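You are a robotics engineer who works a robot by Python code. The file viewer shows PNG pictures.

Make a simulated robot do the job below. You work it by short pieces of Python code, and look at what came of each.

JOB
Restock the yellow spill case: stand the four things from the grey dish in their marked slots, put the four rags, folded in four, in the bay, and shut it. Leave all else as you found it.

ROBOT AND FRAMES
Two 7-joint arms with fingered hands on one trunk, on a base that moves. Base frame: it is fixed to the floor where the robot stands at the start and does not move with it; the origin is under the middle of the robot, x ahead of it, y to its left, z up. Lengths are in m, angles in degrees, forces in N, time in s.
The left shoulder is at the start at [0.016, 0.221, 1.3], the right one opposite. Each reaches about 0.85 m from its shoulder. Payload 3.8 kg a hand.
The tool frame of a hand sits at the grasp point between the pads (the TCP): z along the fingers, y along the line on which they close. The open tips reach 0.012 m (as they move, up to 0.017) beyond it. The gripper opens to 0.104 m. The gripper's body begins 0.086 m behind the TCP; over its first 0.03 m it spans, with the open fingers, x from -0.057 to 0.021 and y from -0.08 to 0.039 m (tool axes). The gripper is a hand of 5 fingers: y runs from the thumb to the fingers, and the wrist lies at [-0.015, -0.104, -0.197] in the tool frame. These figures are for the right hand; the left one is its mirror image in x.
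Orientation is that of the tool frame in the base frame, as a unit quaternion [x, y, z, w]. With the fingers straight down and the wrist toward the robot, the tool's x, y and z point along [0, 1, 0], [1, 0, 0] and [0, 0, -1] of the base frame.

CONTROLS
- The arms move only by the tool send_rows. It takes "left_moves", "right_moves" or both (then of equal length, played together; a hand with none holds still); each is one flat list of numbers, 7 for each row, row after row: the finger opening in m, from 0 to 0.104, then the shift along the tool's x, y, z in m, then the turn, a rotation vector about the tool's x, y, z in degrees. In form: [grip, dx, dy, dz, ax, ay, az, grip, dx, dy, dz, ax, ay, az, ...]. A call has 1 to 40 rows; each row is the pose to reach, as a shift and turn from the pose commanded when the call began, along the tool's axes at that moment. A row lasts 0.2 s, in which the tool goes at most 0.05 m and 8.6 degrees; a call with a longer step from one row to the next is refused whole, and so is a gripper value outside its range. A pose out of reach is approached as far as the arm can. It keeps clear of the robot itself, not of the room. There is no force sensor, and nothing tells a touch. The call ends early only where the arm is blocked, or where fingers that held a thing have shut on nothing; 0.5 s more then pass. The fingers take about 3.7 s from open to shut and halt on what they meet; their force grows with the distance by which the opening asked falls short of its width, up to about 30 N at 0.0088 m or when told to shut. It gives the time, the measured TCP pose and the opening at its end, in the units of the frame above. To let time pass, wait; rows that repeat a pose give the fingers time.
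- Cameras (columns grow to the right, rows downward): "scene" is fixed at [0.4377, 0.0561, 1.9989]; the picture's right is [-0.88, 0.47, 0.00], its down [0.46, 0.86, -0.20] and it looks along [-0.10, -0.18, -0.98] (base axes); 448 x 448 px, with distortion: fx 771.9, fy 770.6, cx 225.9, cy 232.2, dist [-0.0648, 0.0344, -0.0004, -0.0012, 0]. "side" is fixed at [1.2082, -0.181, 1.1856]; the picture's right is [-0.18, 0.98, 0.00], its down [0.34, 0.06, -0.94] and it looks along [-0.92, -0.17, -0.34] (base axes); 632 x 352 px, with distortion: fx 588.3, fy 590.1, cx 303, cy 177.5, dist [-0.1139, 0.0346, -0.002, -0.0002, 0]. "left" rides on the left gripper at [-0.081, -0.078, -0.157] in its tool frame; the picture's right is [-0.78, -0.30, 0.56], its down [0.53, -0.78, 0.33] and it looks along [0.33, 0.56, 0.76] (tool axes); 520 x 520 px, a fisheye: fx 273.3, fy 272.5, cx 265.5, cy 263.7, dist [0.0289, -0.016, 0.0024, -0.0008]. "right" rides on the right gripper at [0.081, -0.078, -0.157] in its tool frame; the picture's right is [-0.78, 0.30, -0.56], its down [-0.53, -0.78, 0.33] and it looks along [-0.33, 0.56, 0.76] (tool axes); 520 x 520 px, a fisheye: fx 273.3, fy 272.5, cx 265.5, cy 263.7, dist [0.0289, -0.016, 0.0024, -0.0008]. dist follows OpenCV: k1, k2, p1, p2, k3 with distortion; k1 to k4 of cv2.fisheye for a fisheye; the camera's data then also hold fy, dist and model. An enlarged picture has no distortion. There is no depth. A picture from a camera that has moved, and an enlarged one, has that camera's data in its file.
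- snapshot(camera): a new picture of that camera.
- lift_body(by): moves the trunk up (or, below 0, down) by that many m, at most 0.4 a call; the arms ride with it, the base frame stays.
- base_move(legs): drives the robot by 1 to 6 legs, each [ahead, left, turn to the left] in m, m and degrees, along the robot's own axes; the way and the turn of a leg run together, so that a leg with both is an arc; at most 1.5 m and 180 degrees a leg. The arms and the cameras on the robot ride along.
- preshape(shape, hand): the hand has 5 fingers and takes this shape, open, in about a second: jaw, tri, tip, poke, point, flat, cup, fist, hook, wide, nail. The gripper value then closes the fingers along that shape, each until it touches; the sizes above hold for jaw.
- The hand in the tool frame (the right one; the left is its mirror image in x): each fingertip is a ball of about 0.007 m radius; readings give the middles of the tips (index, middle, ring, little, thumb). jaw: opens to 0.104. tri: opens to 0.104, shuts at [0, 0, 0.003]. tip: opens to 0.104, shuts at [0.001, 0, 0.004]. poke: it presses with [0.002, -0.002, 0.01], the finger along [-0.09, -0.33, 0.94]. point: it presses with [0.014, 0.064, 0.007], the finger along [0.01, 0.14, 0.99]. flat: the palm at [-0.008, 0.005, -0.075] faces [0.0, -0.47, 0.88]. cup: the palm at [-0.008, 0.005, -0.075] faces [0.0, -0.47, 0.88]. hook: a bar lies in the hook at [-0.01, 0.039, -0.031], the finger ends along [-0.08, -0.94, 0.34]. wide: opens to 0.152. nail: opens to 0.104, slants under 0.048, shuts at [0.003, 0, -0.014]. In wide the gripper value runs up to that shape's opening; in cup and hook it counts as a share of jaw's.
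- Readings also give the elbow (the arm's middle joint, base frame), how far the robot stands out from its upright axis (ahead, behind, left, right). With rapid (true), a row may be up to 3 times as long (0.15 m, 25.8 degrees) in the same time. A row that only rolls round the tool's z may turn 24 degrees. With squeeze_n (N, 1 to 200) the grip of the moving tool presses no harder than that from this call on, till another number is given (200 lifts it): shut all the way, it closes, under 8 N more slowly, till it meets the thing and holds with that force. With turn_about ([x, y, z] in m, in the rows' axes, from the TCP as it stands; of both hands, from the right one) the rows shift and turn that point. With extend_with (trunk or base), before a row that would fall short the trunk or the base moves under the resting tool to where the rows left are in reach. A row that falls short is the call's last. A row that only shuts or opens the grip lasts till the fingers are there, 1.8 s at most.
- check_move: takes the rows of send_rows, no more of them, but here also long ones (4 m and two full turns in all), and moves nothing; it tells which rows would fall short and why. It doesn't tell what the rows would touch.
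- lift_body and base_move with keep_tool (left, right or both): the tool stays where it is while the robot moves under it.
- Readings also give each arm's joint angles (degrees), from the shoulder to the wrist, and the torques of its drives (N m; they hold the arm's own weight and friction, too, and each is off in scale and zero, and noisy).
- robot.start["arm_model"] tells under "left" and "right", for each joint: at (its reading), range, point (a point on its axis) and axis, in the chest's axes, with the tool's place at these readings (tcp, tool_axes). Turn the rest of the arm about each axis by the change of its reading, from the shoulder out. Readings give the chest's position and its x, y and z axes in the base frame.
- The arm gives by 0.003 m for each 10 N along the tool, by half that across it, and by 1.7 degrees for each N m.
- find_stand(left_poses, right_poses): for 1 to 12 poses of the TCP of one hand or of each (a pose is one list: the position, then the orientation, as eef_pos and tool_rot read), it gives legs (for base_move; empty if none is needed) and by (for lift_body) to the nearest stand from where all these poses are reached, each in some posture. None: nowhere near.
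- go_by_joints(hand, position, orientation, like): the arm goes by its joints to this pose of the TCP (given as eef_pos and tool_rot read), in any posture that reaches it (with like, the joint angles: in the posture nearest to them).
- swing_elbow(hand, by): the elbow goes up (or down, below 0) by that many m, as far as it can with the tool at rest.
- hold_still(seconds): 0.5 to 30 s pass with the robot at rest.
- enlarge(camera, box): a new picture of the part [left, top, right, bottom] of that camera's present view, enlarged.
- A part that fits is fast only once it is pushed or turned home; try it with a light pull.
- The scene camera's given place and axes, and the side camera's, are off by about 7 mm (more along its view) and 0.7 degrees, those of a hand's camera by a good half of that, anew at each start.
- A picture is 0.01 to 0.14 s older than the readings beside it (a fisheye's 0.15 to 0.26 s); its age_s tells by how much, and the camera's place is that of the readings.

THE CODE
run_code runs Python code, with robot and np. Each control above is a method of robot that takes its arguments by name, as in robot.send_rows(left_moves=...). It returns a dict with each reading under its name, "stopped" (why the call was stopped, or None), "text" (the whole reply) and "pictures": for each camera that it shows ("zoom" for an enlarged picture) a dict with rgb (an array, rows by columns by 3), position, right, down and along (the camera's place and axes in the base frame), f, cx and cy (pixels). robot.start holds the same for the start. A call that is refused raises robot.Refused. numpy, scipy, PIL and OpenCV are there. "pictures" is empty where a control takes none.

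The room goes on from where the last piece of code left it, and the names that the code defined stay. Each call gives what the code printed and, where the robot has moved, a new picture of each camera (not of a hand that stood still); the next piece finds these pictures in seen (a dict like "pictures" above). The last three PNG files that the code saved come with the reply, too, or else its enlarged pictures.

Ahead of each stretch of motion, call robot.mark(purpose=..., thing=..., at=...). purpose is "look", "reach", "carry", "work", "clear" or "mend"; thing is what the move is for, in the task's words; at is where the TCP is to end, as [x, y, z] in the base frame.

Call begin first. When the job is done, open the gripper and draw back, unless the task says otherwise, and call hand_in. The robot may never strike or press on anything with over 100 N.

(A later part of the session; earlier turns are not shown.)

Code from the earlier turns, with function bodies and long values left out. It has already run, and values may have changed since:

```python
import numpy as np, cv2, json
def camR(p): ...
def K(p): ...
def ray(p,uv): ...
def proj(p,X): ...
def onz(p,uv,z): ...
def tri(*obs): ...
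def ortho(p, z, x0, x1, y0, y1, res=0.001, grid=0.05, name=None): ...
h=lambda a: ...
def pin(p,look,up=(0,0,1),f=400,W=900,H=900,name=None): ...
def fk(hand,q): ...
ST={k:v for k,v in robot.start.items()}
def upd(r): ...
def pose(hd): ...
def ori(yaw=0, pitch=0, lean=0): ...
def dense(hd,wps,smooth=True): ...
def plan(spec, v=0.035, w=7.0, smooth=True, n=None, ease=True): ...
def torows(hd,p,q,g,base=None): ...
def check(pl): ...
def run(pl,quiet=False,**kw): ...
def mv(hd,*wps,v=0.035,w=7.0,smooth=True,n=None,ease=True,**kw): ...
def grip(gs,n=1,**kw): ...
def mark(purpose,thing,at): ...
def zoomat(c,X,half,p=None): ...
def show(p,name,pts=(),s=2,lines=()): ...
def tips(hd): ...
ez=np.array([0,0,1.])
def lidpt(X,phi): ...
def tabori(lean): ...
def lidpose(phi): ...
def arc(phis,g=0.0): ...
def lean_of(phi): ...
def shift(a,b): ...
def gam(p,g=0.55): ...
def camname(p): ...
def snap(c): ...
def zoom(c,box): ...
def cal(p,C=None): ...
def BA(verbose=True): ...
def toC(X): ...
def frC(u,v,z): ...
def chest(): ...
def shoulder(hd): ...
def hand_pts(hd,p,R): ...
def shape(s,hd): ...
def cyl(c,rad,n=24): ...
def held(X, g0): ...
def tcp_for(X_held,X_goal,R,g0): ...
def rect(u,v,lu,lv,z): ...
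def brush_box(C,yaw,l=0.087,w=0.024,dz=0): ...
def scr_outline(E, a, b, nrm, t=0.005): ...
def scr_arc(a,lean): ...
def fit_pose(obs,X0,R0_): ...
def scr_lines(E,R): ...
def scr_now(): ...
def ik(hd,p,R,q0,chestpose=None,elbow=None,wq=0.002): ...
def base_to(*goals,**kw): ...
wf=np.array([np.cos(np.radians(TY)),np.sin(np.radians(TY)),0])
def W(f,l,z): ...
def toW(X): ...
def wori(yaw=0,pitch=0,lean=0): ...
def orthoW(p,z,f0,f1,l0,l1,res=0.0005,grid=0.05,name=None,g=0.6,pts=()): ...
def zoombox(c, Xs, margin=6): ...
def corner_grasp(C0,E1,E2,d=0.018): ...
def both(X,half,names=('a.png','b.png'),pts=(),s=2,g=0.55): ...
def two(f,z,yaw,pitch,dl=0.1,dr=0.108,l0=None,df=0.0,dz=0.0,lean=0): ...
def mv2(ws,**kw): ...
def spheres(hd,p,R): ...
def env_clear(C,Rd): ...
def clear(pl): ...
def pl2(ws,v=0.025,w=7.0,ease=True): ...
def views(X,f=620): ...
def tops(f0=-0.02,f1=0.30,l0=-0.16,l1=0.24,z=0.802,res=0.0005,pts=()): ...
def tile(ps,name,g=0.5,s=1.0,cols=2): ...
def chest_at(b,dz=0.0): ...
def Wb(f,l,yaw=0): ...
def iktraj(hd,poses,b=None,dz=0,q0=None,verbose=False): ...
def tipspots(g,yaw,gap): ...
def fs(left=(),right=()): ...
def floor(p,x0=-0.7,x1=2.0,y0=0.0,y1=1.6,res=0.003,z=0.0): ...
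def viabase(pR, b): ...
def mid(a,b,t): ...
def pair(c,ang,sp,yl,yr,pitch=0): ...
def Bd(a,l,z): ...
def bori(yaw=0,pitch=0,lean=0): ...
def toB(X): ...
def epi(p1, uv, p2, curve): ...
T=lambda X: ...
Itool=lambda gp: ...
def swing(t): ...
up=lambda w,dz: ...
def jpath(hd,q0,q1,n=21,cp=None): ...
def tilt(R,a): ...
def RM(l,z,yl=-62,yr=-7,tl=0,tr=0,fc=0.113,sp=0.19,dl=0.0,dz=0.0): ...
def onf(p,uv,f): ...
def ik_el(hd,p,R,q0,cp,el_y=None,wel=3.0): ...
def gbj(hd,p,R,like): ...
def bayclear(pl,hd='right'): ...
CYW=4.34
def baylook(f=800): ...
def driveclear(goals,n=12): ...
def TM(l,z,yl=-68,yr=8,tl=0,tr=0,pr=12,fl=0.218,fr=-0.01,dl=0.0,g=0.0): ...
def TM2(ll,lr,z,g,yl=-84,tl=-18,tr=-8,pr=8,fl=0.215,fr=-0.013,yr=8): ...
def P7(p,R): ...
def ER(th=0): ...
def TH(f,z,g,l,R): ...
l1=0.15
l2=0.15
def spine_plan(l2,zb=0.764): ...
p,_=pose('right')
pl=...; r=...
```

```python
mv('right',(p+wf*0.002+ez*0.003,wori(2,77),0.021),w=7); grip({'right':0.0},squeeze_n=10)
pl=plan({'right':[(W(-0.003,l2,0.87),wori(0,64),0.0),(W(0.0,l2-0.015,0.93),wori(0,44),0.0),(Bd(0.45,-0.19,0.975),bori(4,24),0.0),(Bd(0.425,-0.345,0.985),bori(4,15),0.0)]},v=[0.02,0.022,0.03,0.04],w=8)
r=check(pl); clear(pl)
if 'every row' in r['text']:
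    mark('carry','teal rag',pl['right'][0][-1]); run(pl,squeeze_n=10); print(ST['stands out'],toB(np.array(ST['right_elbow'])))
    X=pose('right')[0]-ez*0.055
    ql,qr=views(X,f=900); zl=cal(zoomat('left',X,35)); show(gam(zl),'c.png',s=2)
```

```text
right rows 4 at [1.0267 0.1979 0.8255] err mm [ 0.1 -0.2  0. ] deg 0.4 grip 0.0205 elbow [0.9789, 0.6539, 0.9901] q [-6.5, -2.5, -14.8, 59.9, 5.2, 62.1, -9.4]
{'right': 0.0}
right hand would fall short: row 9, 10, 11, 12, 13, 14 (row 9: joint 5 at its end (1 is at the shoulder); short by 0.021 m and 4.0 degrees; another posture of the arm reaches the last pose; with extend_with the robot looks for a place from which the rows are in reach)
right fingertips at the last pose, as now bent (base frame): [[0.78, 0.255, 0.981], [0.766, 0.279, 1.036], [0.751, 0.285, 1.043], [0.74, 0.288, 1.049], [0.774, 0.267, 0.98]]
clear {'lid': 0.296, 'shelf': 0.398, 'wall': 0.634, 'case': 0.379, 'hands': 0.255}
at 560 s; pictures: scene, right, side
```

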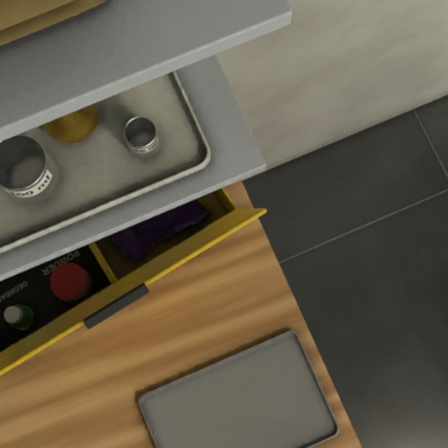

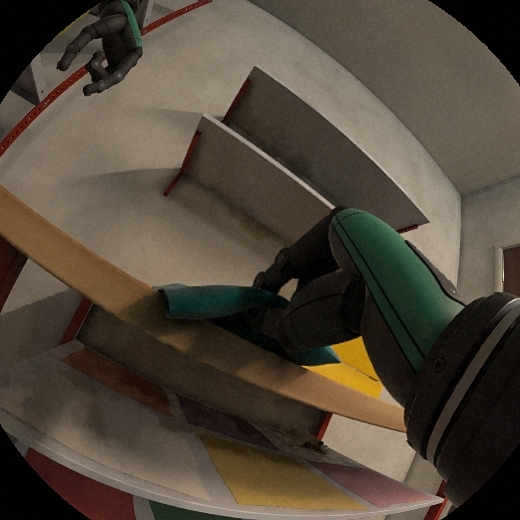

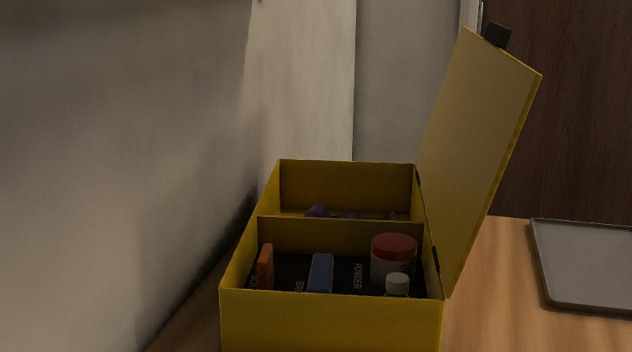

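```python
def lift_plan(yw,ln,dl=0.0):
    return plan({'right':[(W(-0.003,l2,0.87),wori(yw*0.6,64,ln*0.6),0.0),(W(0.0,l2-0.015+dl,0.93),wori(yw,44,ln),0.0),(Bd(0.45,-0.19,0.975),bori(4+yw*0.5,24,ln*0.5),0.0),(Bd(0.425,-0.345,0.985),bori(4,15),0.0)]},v=[0.02,0.022,0.03,0.04],w=8)
for yw,ln in [(6,0),(10,0),(15,0),(-6,0),(0,-6),(0,-12),(0,6),(6,-6)]:
    pl=lift_plan(yw,ln); r=robot.check_move(right_moves=torows('right',*pl['right']))
    out,e,m=iktraj('right',list(zip(*pl['right'][:2])))
    print(yw,ln,r['text'].split('\n')[0][:90],out[-1][0])
```

```text
6 0 every row is in reach [ -9.4  12.9  24.2 128.1  32.6 -71.2 -14.6]
10 0 every row is in reach [-12.4  19.7  22.3 128.1  34.6 -67.6  -8.7]
15 0 every row is in reach [-16.1  28.4  20.4 128.1  36.7 -62.6  -1.1]
-6 0 right hand would fall short: row 9, 10, 11, 12, 13, 14 (row 9: joint 5 at its end (1 is at [ -4.8   3.6  27.4 128.1  29.2 -76.1 -23. ]
0 -6 right hand would fall short: row 9, 10, 11, 12, 13, 14 (row 9: joint 5 at its end (1 is at [ -6.6   7.2  26.1 128.1  30.6 -74.3 -19.7]
0 -12 right hand would fall short: row 9, 10, 11, 12, 13, 14 (row 9: joint 5 at its end (1 is at [ -8.3  10.7  24.9 128.1  31.9 -72.4 -16.6]
0 6 right hand would fall short: row 9, 10, 11, 12, 13, 14 (row 9: joint 5 at its end (1 is at [ -3.1   0.5  28.6 128.1  27.9 -77.6 -25.9]
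6 -6 every row is in reach [-11.   16.6  23.2 128.1  33.7 -69.3 -11.4]
at 560 s; pictures: scene, side
```

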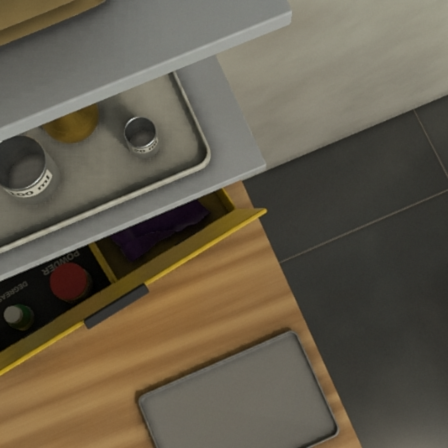

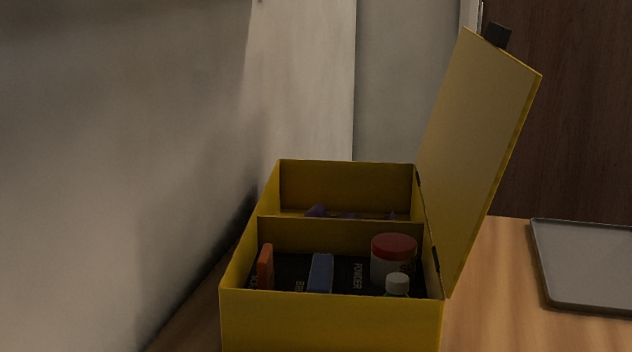

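```python
pl=lift_plan(11,0); r=check(pl)
if 'every row' in r['text']:
    mark('carry','teal rag',pl['right'][0][-1]); run(pl,squeeze_n=10); print(ST['stands out'],toB(np.array(ST['right_elbow'])))
    X=pose('right')[0]-ez*0.055
    ql,qr=views(X,f=900); zl=cal(zoomat('left',X,35)); show(gam(zl),'c.png',s=2)
    o=driveclear([(0.33,0.58,-90),(-0.15,0.085,0)])
```

```text
every row is in reach
right fingertips at the last pose, as now bent (base frame): [[0.78, 0.255, 0.981], [0.766, 0.279, 1.037], [0.751, 0.286, 1.044], [0.74, 0.288, 1.049], [0.774, 0.267, 0.98]]
right rows 14 at [0.7737 0.2614 0.9853] err mm [0.7 0.8 0.3] deg 0.3 grip 0.0 elbow [0.8202, 0.7179, 1.0327] q [-16.1, 28.2, 20.4, 128.4, 36.4, -62.9, -0.6]
[0.56, 0.34, 0.5, 0.43] [-0.0341 -0.3684  1.0327]
{'llid': 0.108, 'lshelf': 0.226, 'lwall': 0.438, 'lcase': 0.196, 'rlid': 0.11, 'rshelf': 0.046, 'rwall': 0.053, 'rcase': 0.096, 'leg': 0.405, 'corner': 0.332}
at 564 s; pictures: scene, right, side, a.png, b.png, c.png
```

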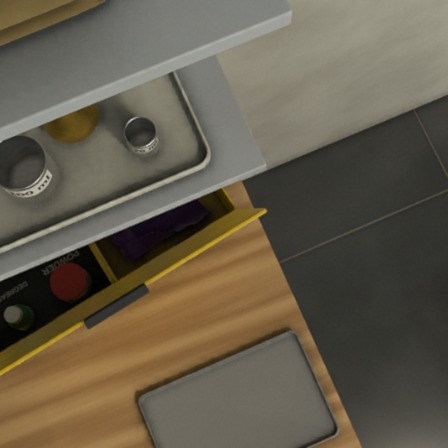

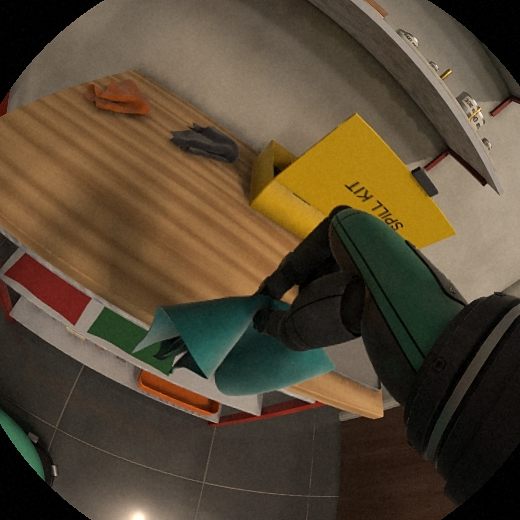

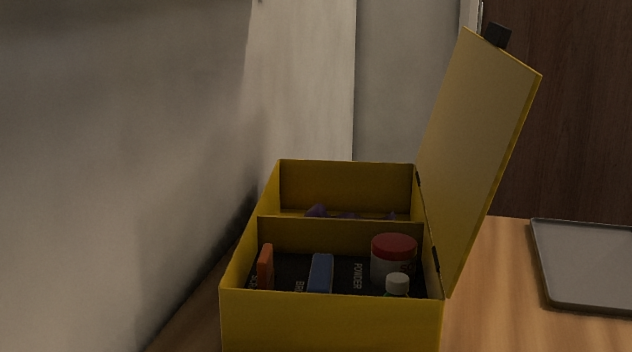

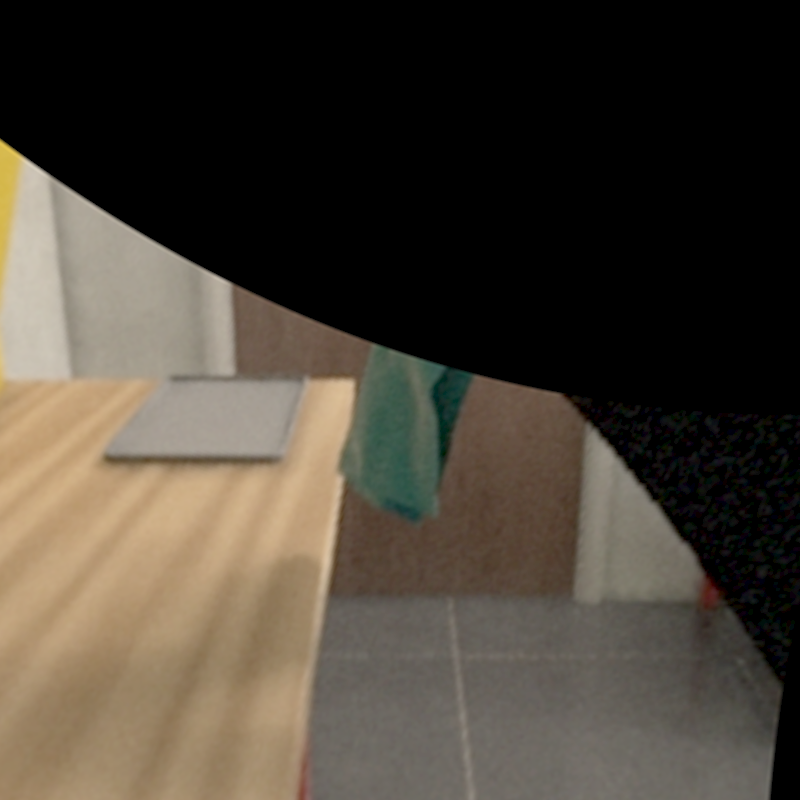

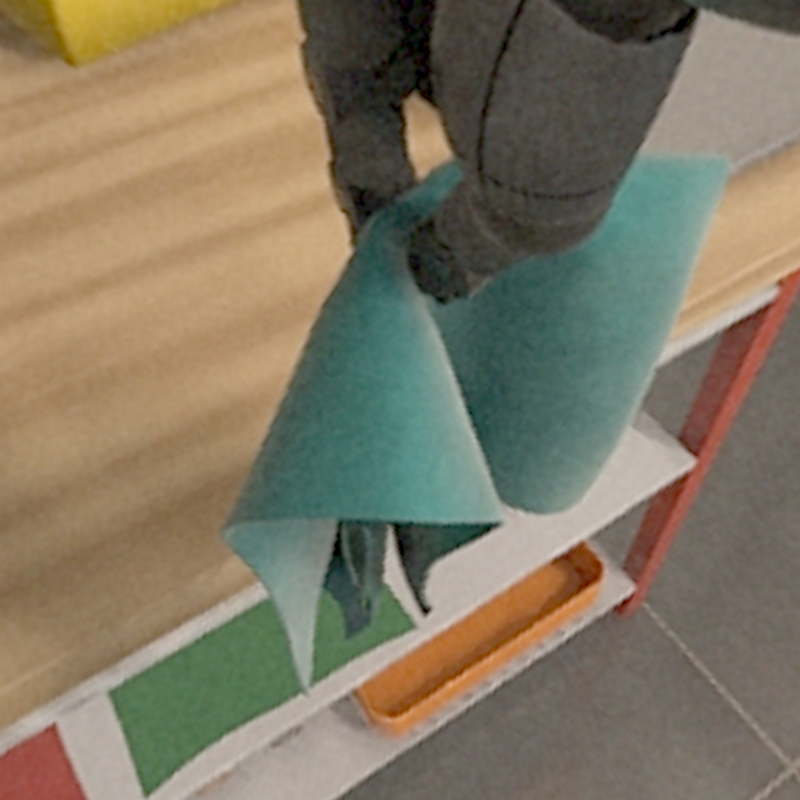

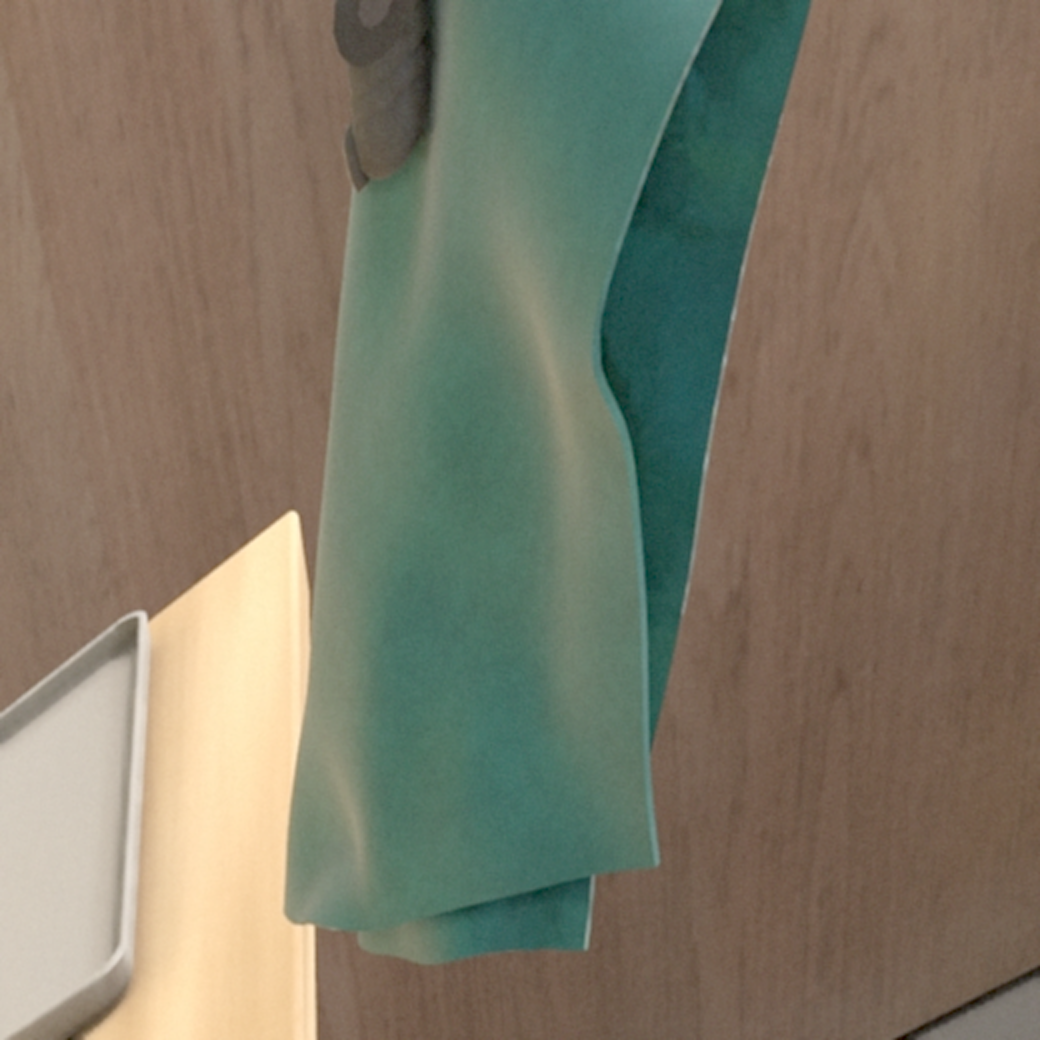

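```python
BB=(-0.15,0.087,0)
mark('carry','teal rag',[0.28,-0.26,0.985])
r=base_to((0.33,0.58,-90),BB); print(r['stopped'],ST['clock'],ST['stands out'],ST['right_elbow'],toC(pose('right')[0]))
pts=[frC(u,v,0.892) for u in (-0.1995,0.1995) for v in (-0.109,0.109)]+[frC(0,v,0.88) for v in (-0.107,0.107)]
sr=cal(snap('right')); qr=pin(sr,frC(-0.12,0,0.87)-sr['position'],f=600,W=900,H=900); show(gam(qr),'a.png',s=1,pts=pts)
zs=cal(zoomat('side',frC(-0.2,0,0.92),75)); show(gam(zs),'b.png',s=2,pts=pts+[pose('right')[0]])
```

```text
base [-0.1502, 0.0976, 0.2] R [0.2733, -0.2475, 0.9845] L [0.344, 0.3112, 0.9597]
None 573.5 [0.56, 0.36, 0.5, 0.44] [-0.1849, -0.273, 1.0331] [-0.2543  0.0307  0.9845]
at 575 s; pictures: scene, right, left, side, a.png, b.png
```

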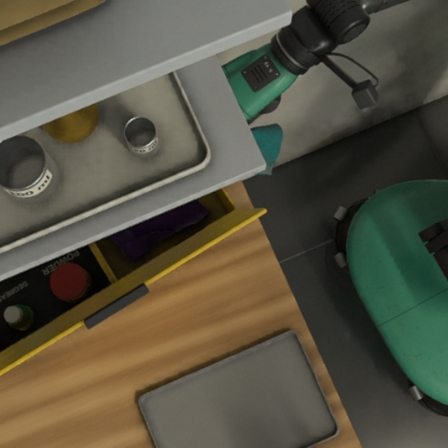

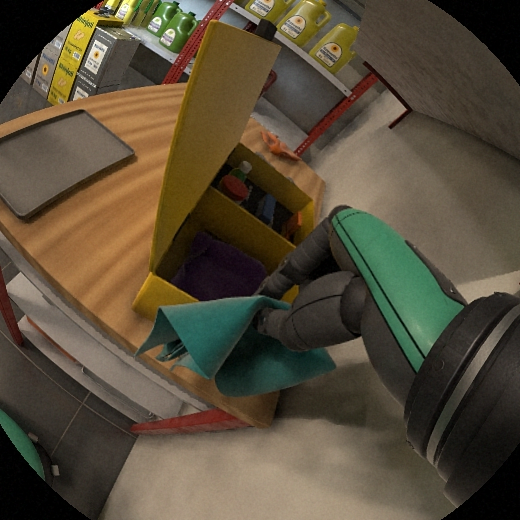

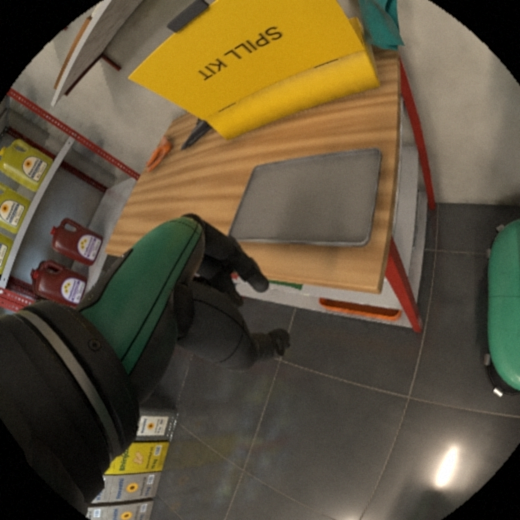

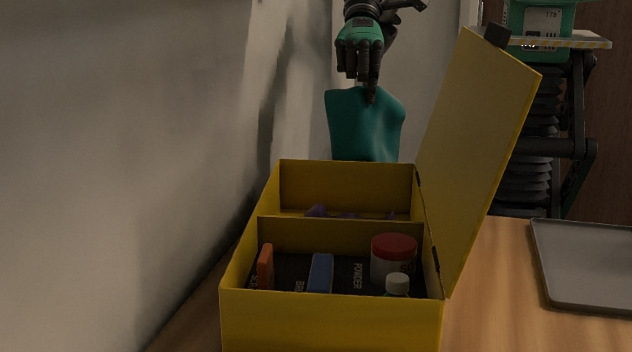

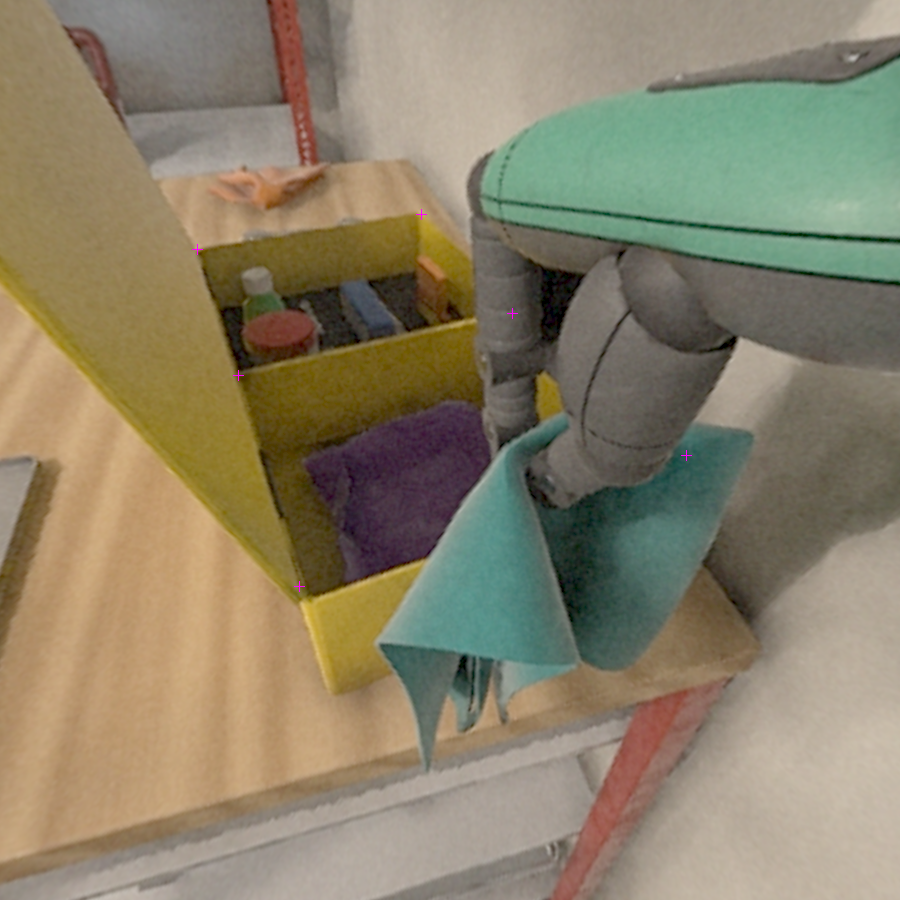

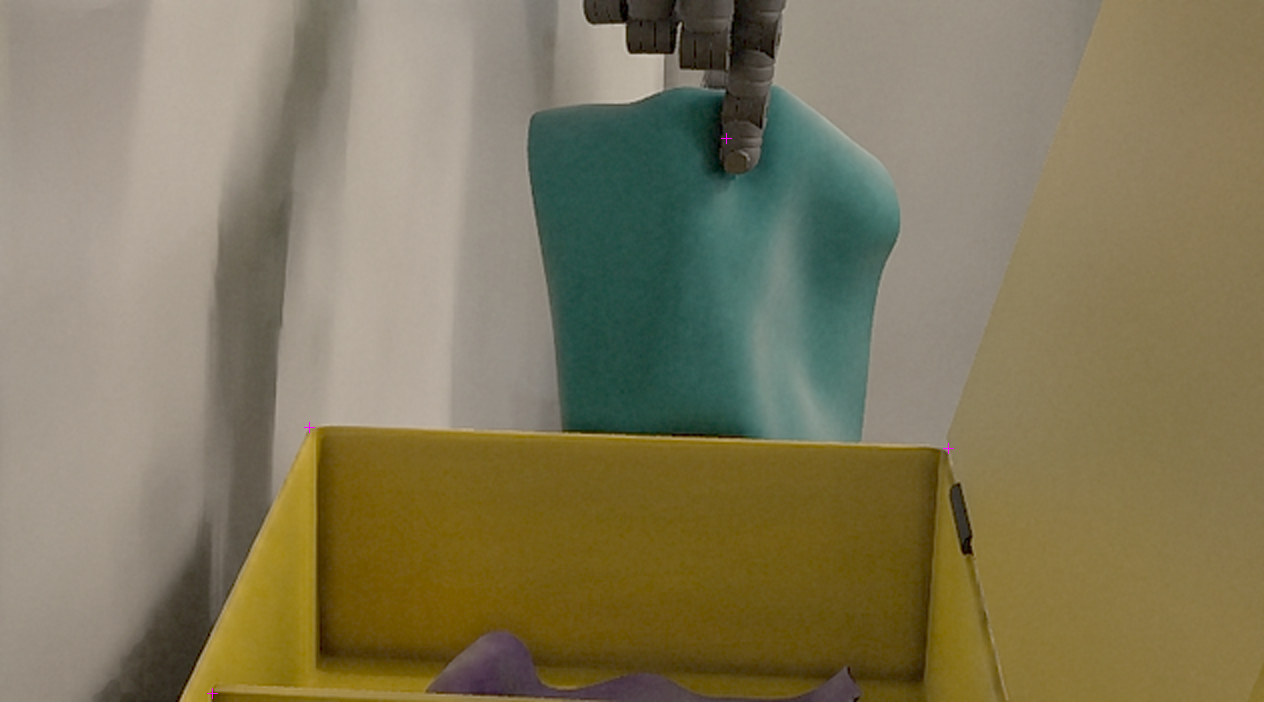

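```python
def bay_plan(v0,zend,uend=-0.066):
    dz=zend-0.848
    return plan({'right':[(frC(-0.215,v0+0.008,0.975),ori(CYW,14),0.0),(frC(-0.175,v0,0.955+dz*0.2),ori(CYW,13),0.0),(frC(-0.128,v0,0.915+dz*0.7),ori(CYW,9),0.0),(frC(uend-0.026,v0,0.877+dz),ori(CYW,5),0.0),(frC(uend,v0,zend),ori(CYW,2),0.0)]},v=0.016)
v0=-0.002
pl=bay_plan(v0,0.862); r=check(pl); c=bayclear(pl)
if 'every row' in r['text'] and min(c.values())>0.012:
    mark('carry','teal rag',pl['right'][0][-1]); run(pl,squeeze_n=10); print(ST['stands out'])
    qr,zs=baylook(500); zr=cal(zoomat('right',frC(-0.1,0.02,0.825),110)); show(gam(zr,0.45),'c.png',s=2)
```

```text
every row is in reach
right fingertips at the last pose, as now bent (base frame): [[0.468, -0.262, 0.859], [0.459, -0.274, 0.922], [0.459, -0.29, 0.928], [0.458, -0.302, 0.933], [0.456, -0.27, 0.86]]
{'lid': 0.036, 'shelf': 0.047, 'wall': 0.044, 'near': 0.052, 'div': 0.023, 'sides': 0.05}
right rows 16 at [ 0.4635 -0.2642  0.8625] err mm [0.  1.7 0.5] deg 0.3 grip 0.0 elbow [0.0281, -0.244, 1.069] q [32.7, 24.8, -7.4, 61.9, 32.6, -54.4, -12.3]
[0.66, 0.36, 0.5, 0.42]
at 579 s; pictures: scene, right, side, a.png, b.png, c.png
```

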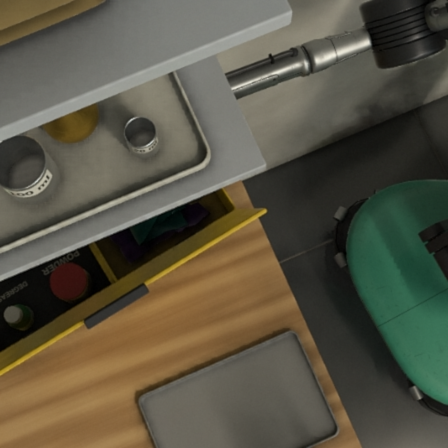

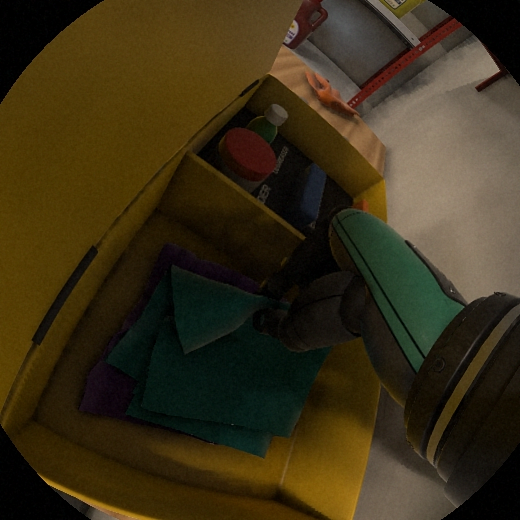

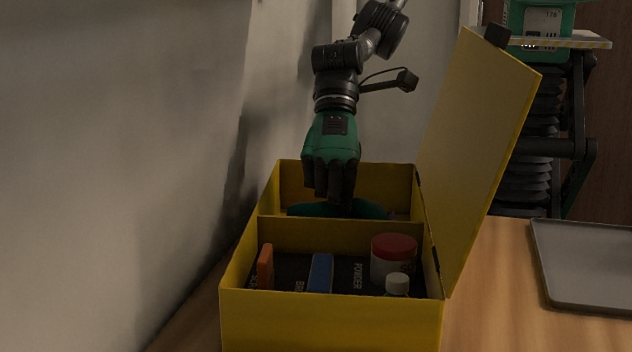

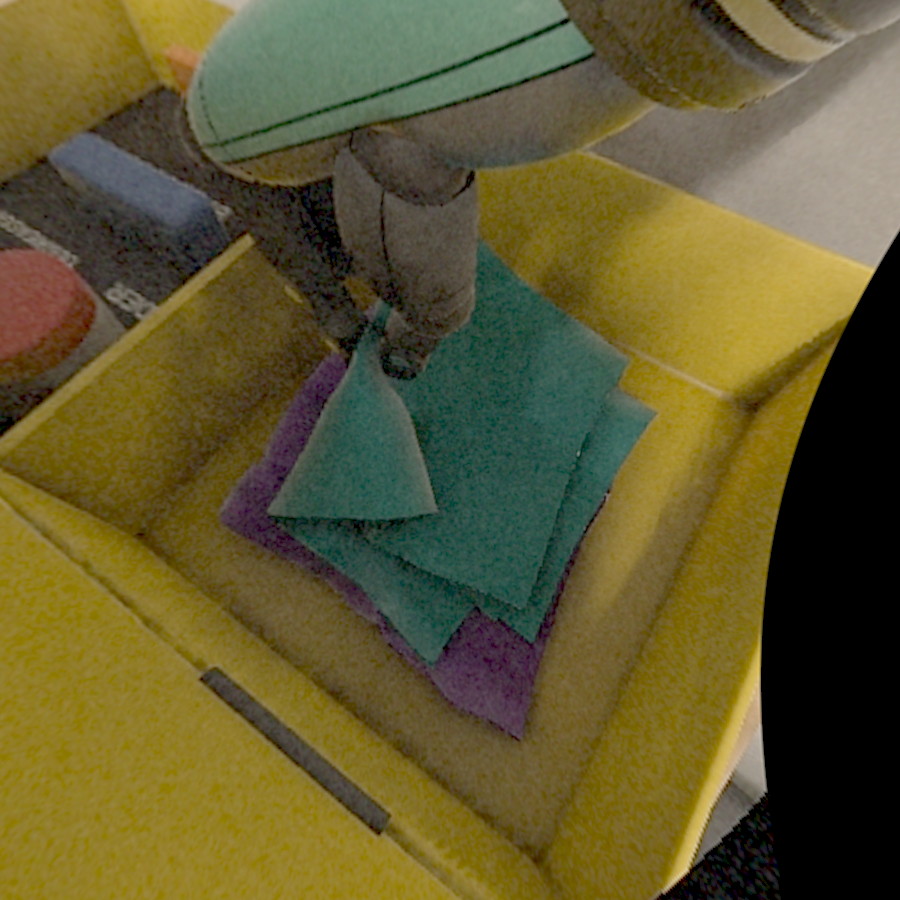

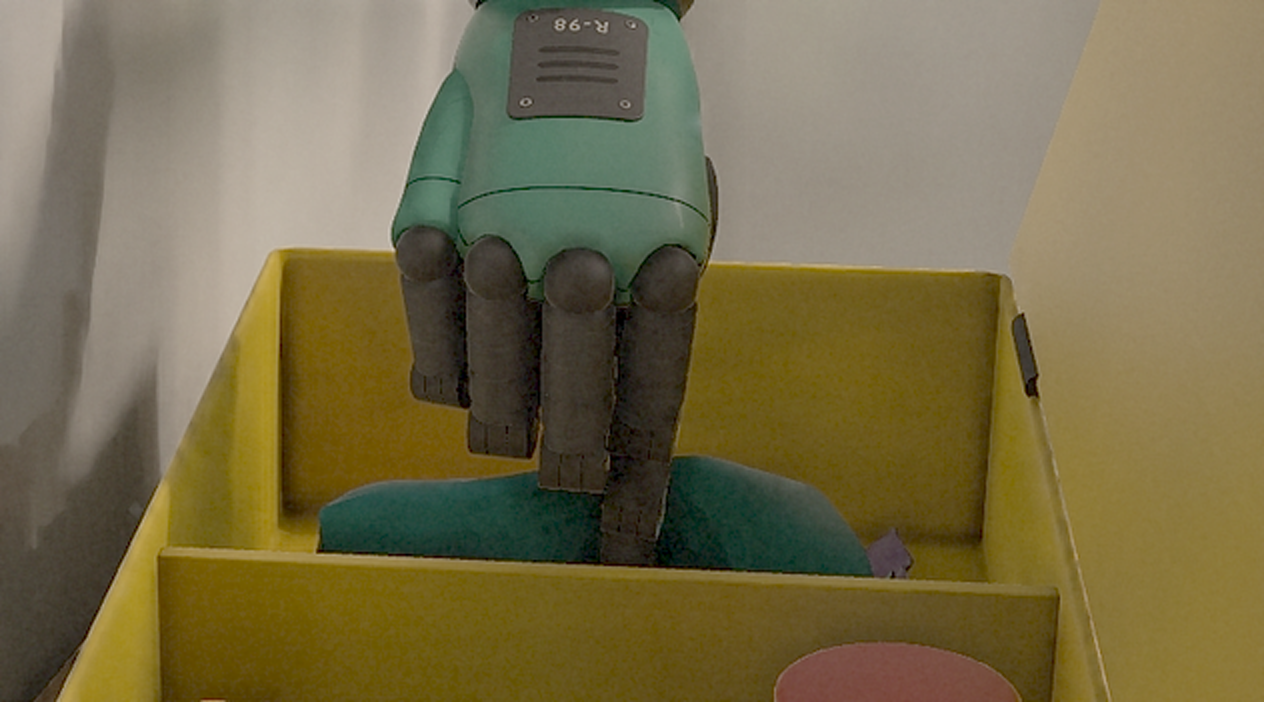

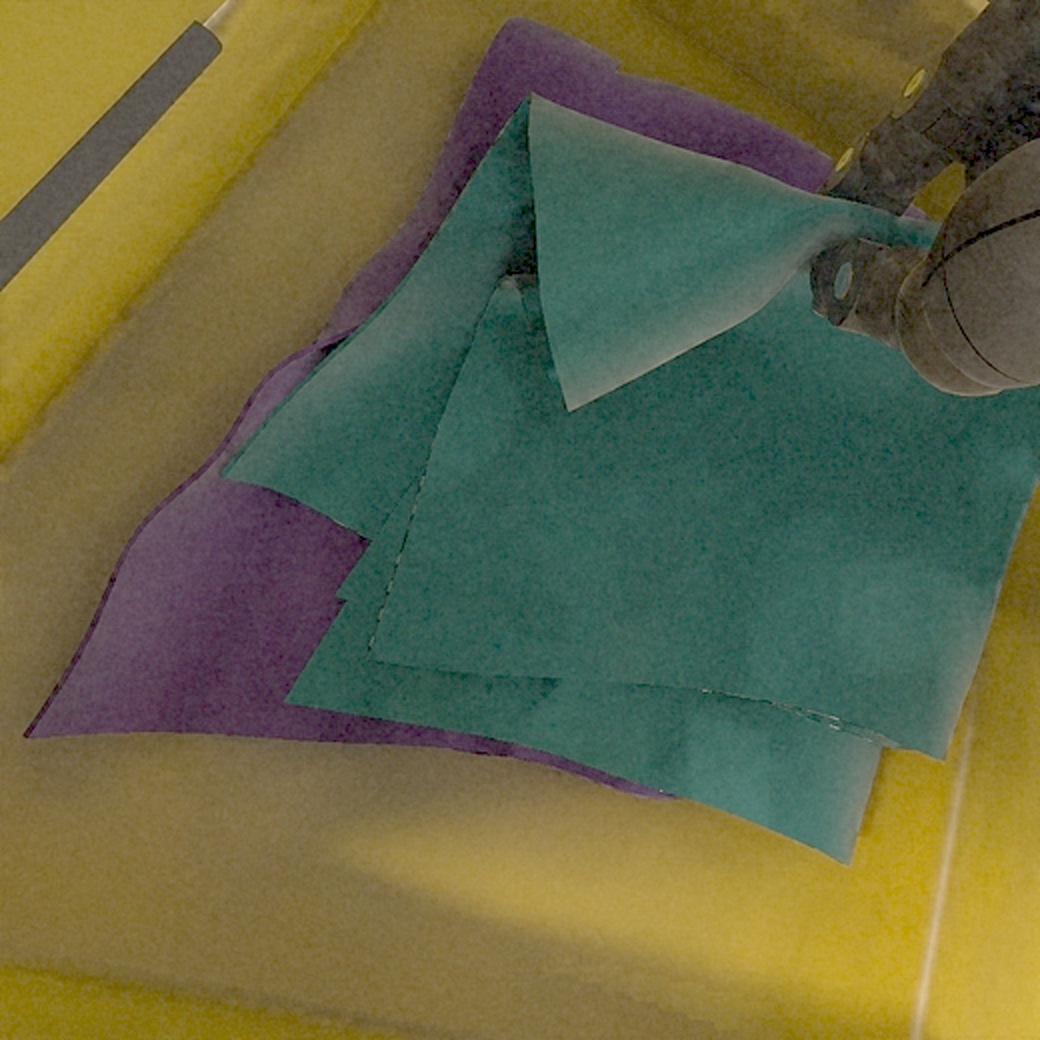

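```python
for pt in (-15,-22,-30,-38):
    pl=plan({'right':[(frC(-0.066,v0,0.895),ori(CYW-4,pt),0.0)]},v=0.016)
    r=robot.check_move(right_moves=torows('right',*pl['right'])); print(pt,r['text'].split('\n')[0][:230]); bayclear(pl)
for pt,u,z in ((-15,-0.06,0.865),(-25,-0.066,0.872),(-25,-0.07,0.862)):
    bayclear({'right':([frC(u,v0,z)],[ori(CYW,pt)],[0.02])})
```

```text
-15 every row is in reach
{'lid': 0.036, 'shelf': 0.082, 'wall': 0.069, 'near': 0.079, 'div': 0.023, 'sides': 0.052}
-22 every row is in reach
{'lid': 0.036, 'shelf': 0.078, 'wall': 0.069, 'near': 0.079, 'div': 0.022, 'sides': 0.052}
-30 right hand would fall short: row 5, 6 (row 5: the arm is stretched; short by 0.004 m and 5.0 degrees; the last pose is in reach with the trunk moved by -0.2 m; with extend_with the robot looks for a place from which the rows are i
{'lid': 0.036, 'shelf': 0.077, 'wall': 0.069, 'near': 0.078, 'div': 0.019, 'sides': 0.051}
-38 right hand would fall short: row 5, 6, 7 (row 5: the arm is stretched; short by 0.005 m and 6.0 degrees; the last pose is in reach with the trunk moved by -0.15 m; with extend_with the robot looks for a place from which the rows a
{'lid': 0.036, 'shelf': 0.08, 'wall': 0.069, 'near': 0.078, 'div': 0.014, 'sides': 0.049}
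{'lid': 0.041, 'shelf': 0.112, 'wall': 0.076, 'near': 0.103, 'div': 0.007, 'sides': 0.049}
{'lid': 0.044, 'shelf': 0.1, 'wall': 0.08, 'near': 0.104, 'div': 0.01, 'sides': 0.049}
{'lid': 0.041, 'shelf': 0.11, 'wall': 0.08, 'near': 0.1, 'div': 0.014, 'sides': 0.048}
at 579 s; pictures: scene, side
```

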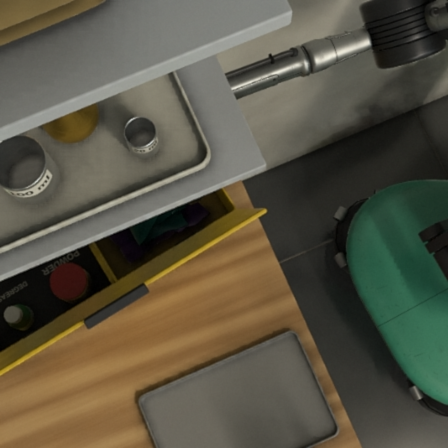

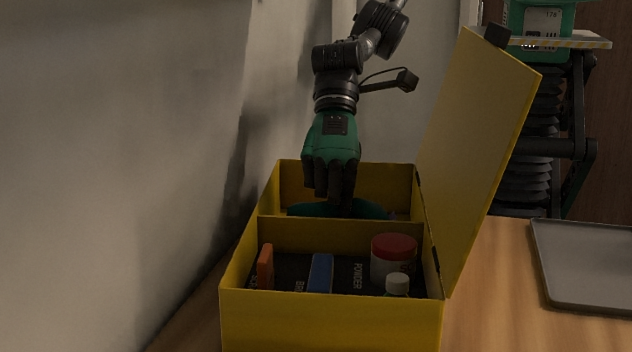

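```python
pl=plan({'right':[(frC(-0.066,v0,0.892),ori(CYW-10,-21),0.0)]},v=0.016,w=6); r=check(pl); c=bayclear(pl)
if 'every row' in r['text'] and min(c.values())>0.012:
    mark('work','teal rag',pl['right'][0][-1]); run(pl,squeeze_n=10); print(ST['stands out'])
    qr,zs=baylook(500)
```

```text
every row is in reach
right fingertips at the last pose, as now bent (base frame): [[0.466, -0.265, 0.887], [0.481, -0.277, 0.949], [0.48, -0.293, 0.955], [0.479, -0.305, 0.96], [0.454, -0.27, 0.892]]
{'lid': 0.035, 'shelf': 0.081, 'wall': 0.069, 'near': 0.077, 'div': 0.021, 'sides': 0.05}
right rows 6 at [ 0.4629 -0.266   0.8916] err mm [-0.6 -0.1 -0.4] deg 0.3 grip 0.0 elbow [0.113, -0.215, 1.154] q [58.5, 19.2, -14.2, 31.6, 23.3, -71.6, -3.6]
[0.69, 0.36, 0.5, 0.43]
at 580 s; pictures: scene, right, side, a.png, b.png
```

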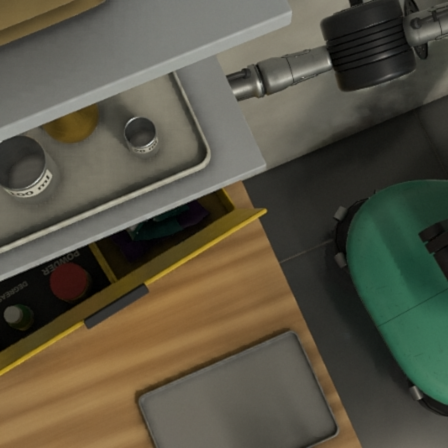

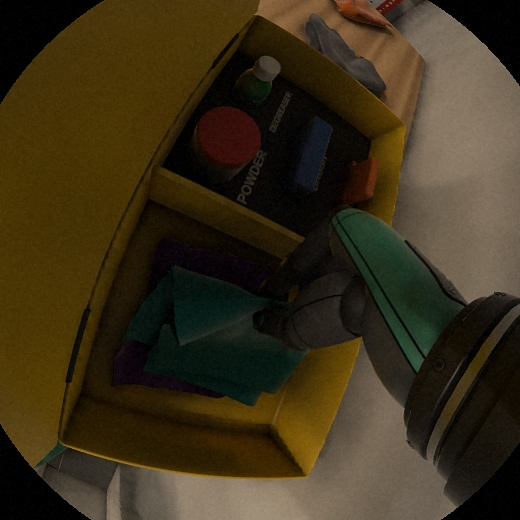

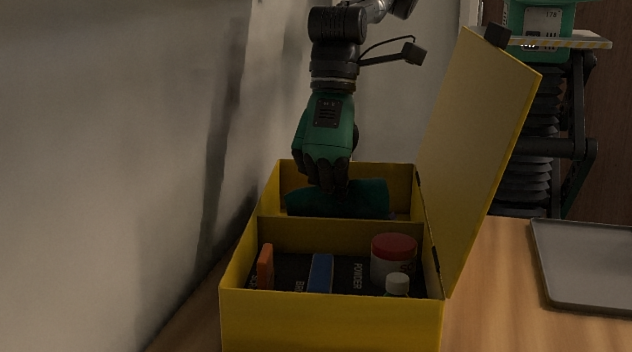

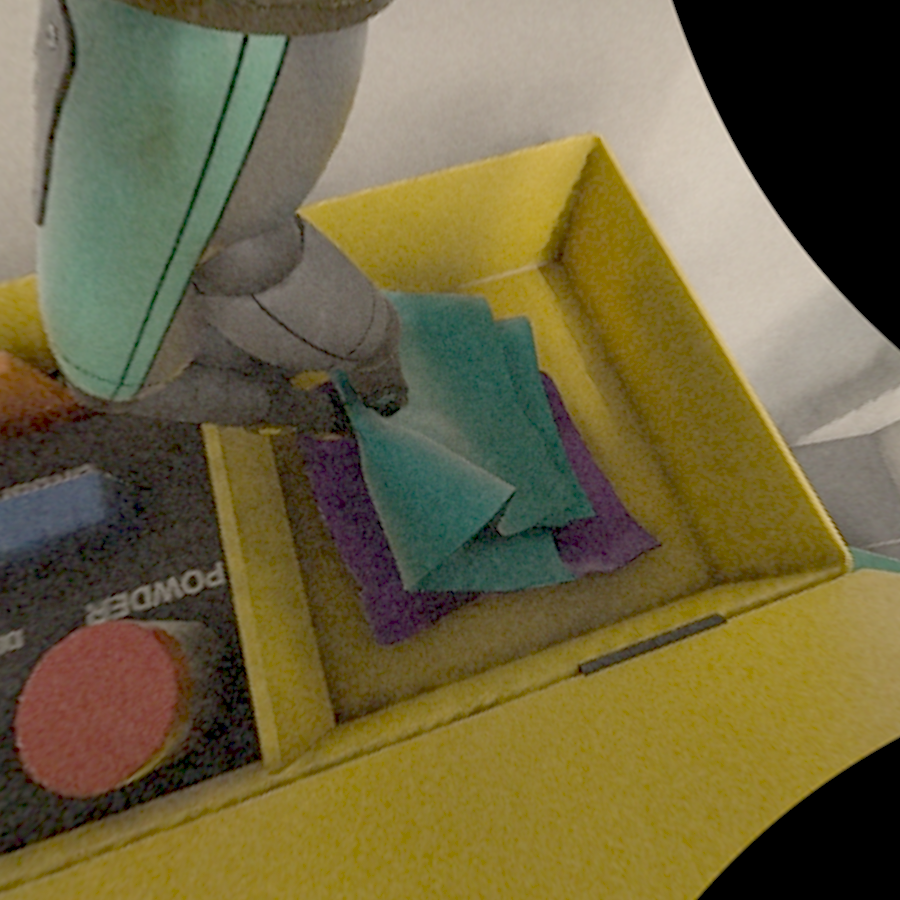

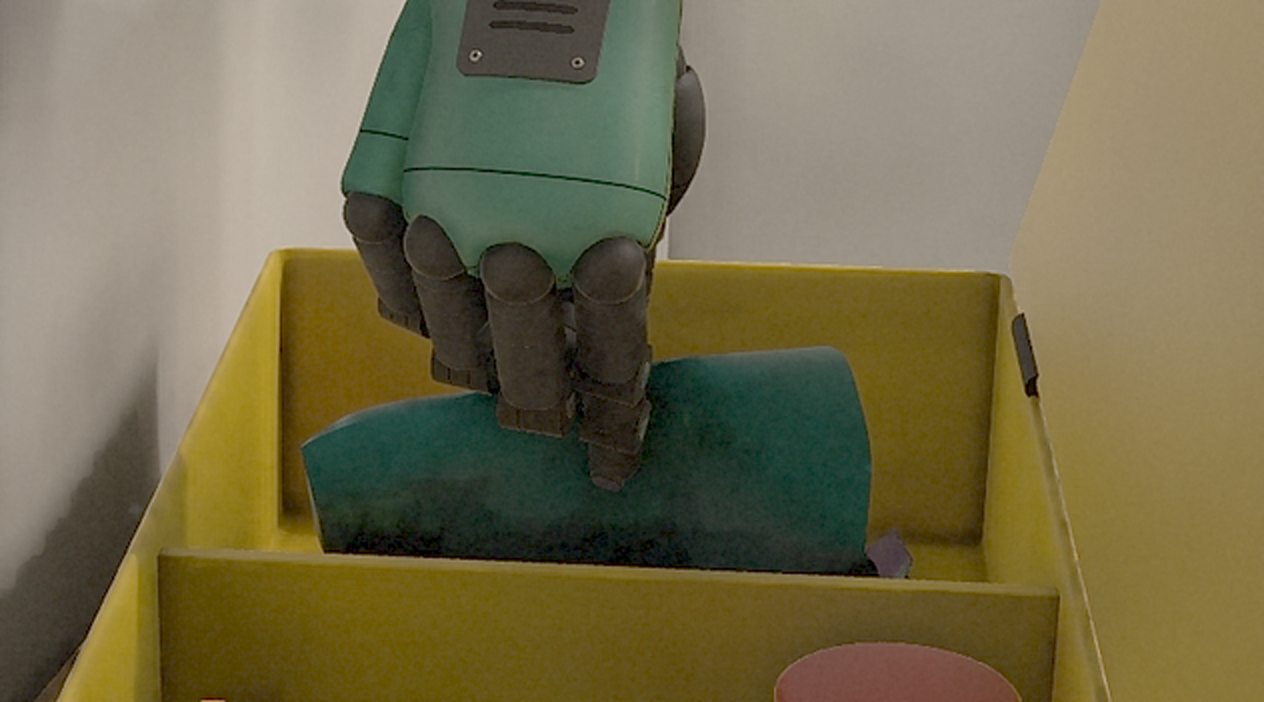

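```python
Rb=ori(CYW-10,-19)
pl=plan({'right':[(frC(-0.07,v0,0.866),Rb,0.0),(frC(-0.07,v0,0.858),Rb,0.012),(frC(-0.069,v0,0.862),Rb,0.026),(frC(-0.064,v0,0.885),ori(CYW-8,-15),0.032),(frC(-0.062,v0,0.915),ori(CYW-4,-8),0.034),(frC(-0.11,v0,0.96),ori(CYW+2,12),0.034)]},v=[0.014,0.008,0.008,0.014,0.018,0.03])
r=check(pl); c=bayclear(pl)
if 'every row' in r['text'] and min(c.values())>0.005:
    mark('clear','teal rag',pl['right'][0][-1]); run(pl); print(ST['stands out'])
    qr,zs=baylook(800); zr=cal(zoomat('right',frC(-0.1,0.01,0.825),85)); show(gam(zr,0.45),'c.png',s=2)
```

```text
every row is in reach
right fingertips at the last pose, as now bent (base frame): [[0.425, -0.267, 0.958], [0.406, -0.281, 1.018], [0.406, -0.297, 1.023], [0.404, -0.309, 1.028], [0.414, -0.276, 0.956]]
{'lid': 0.037, 'shelf': 0.062, 'wall': 0.049, 'near': 0.081, 'div': 0.014, 'sides': 0.04}
right rows 13 at [ 0.4195 -0.2695  0.9609] err mm [-0.1 -0.3  0.9] deg 0.3 grip 0.0308 elbow [-0.0392, -0.2769, 1.0502] q [17.4, 31.0, 2.8, 92.2, 37.2, -60.5, -8.2]
[0.61, 0.36, 0.5, 0.44]
at 584 s; pictures: scene, right, side, a.png, b.png, c.png
```

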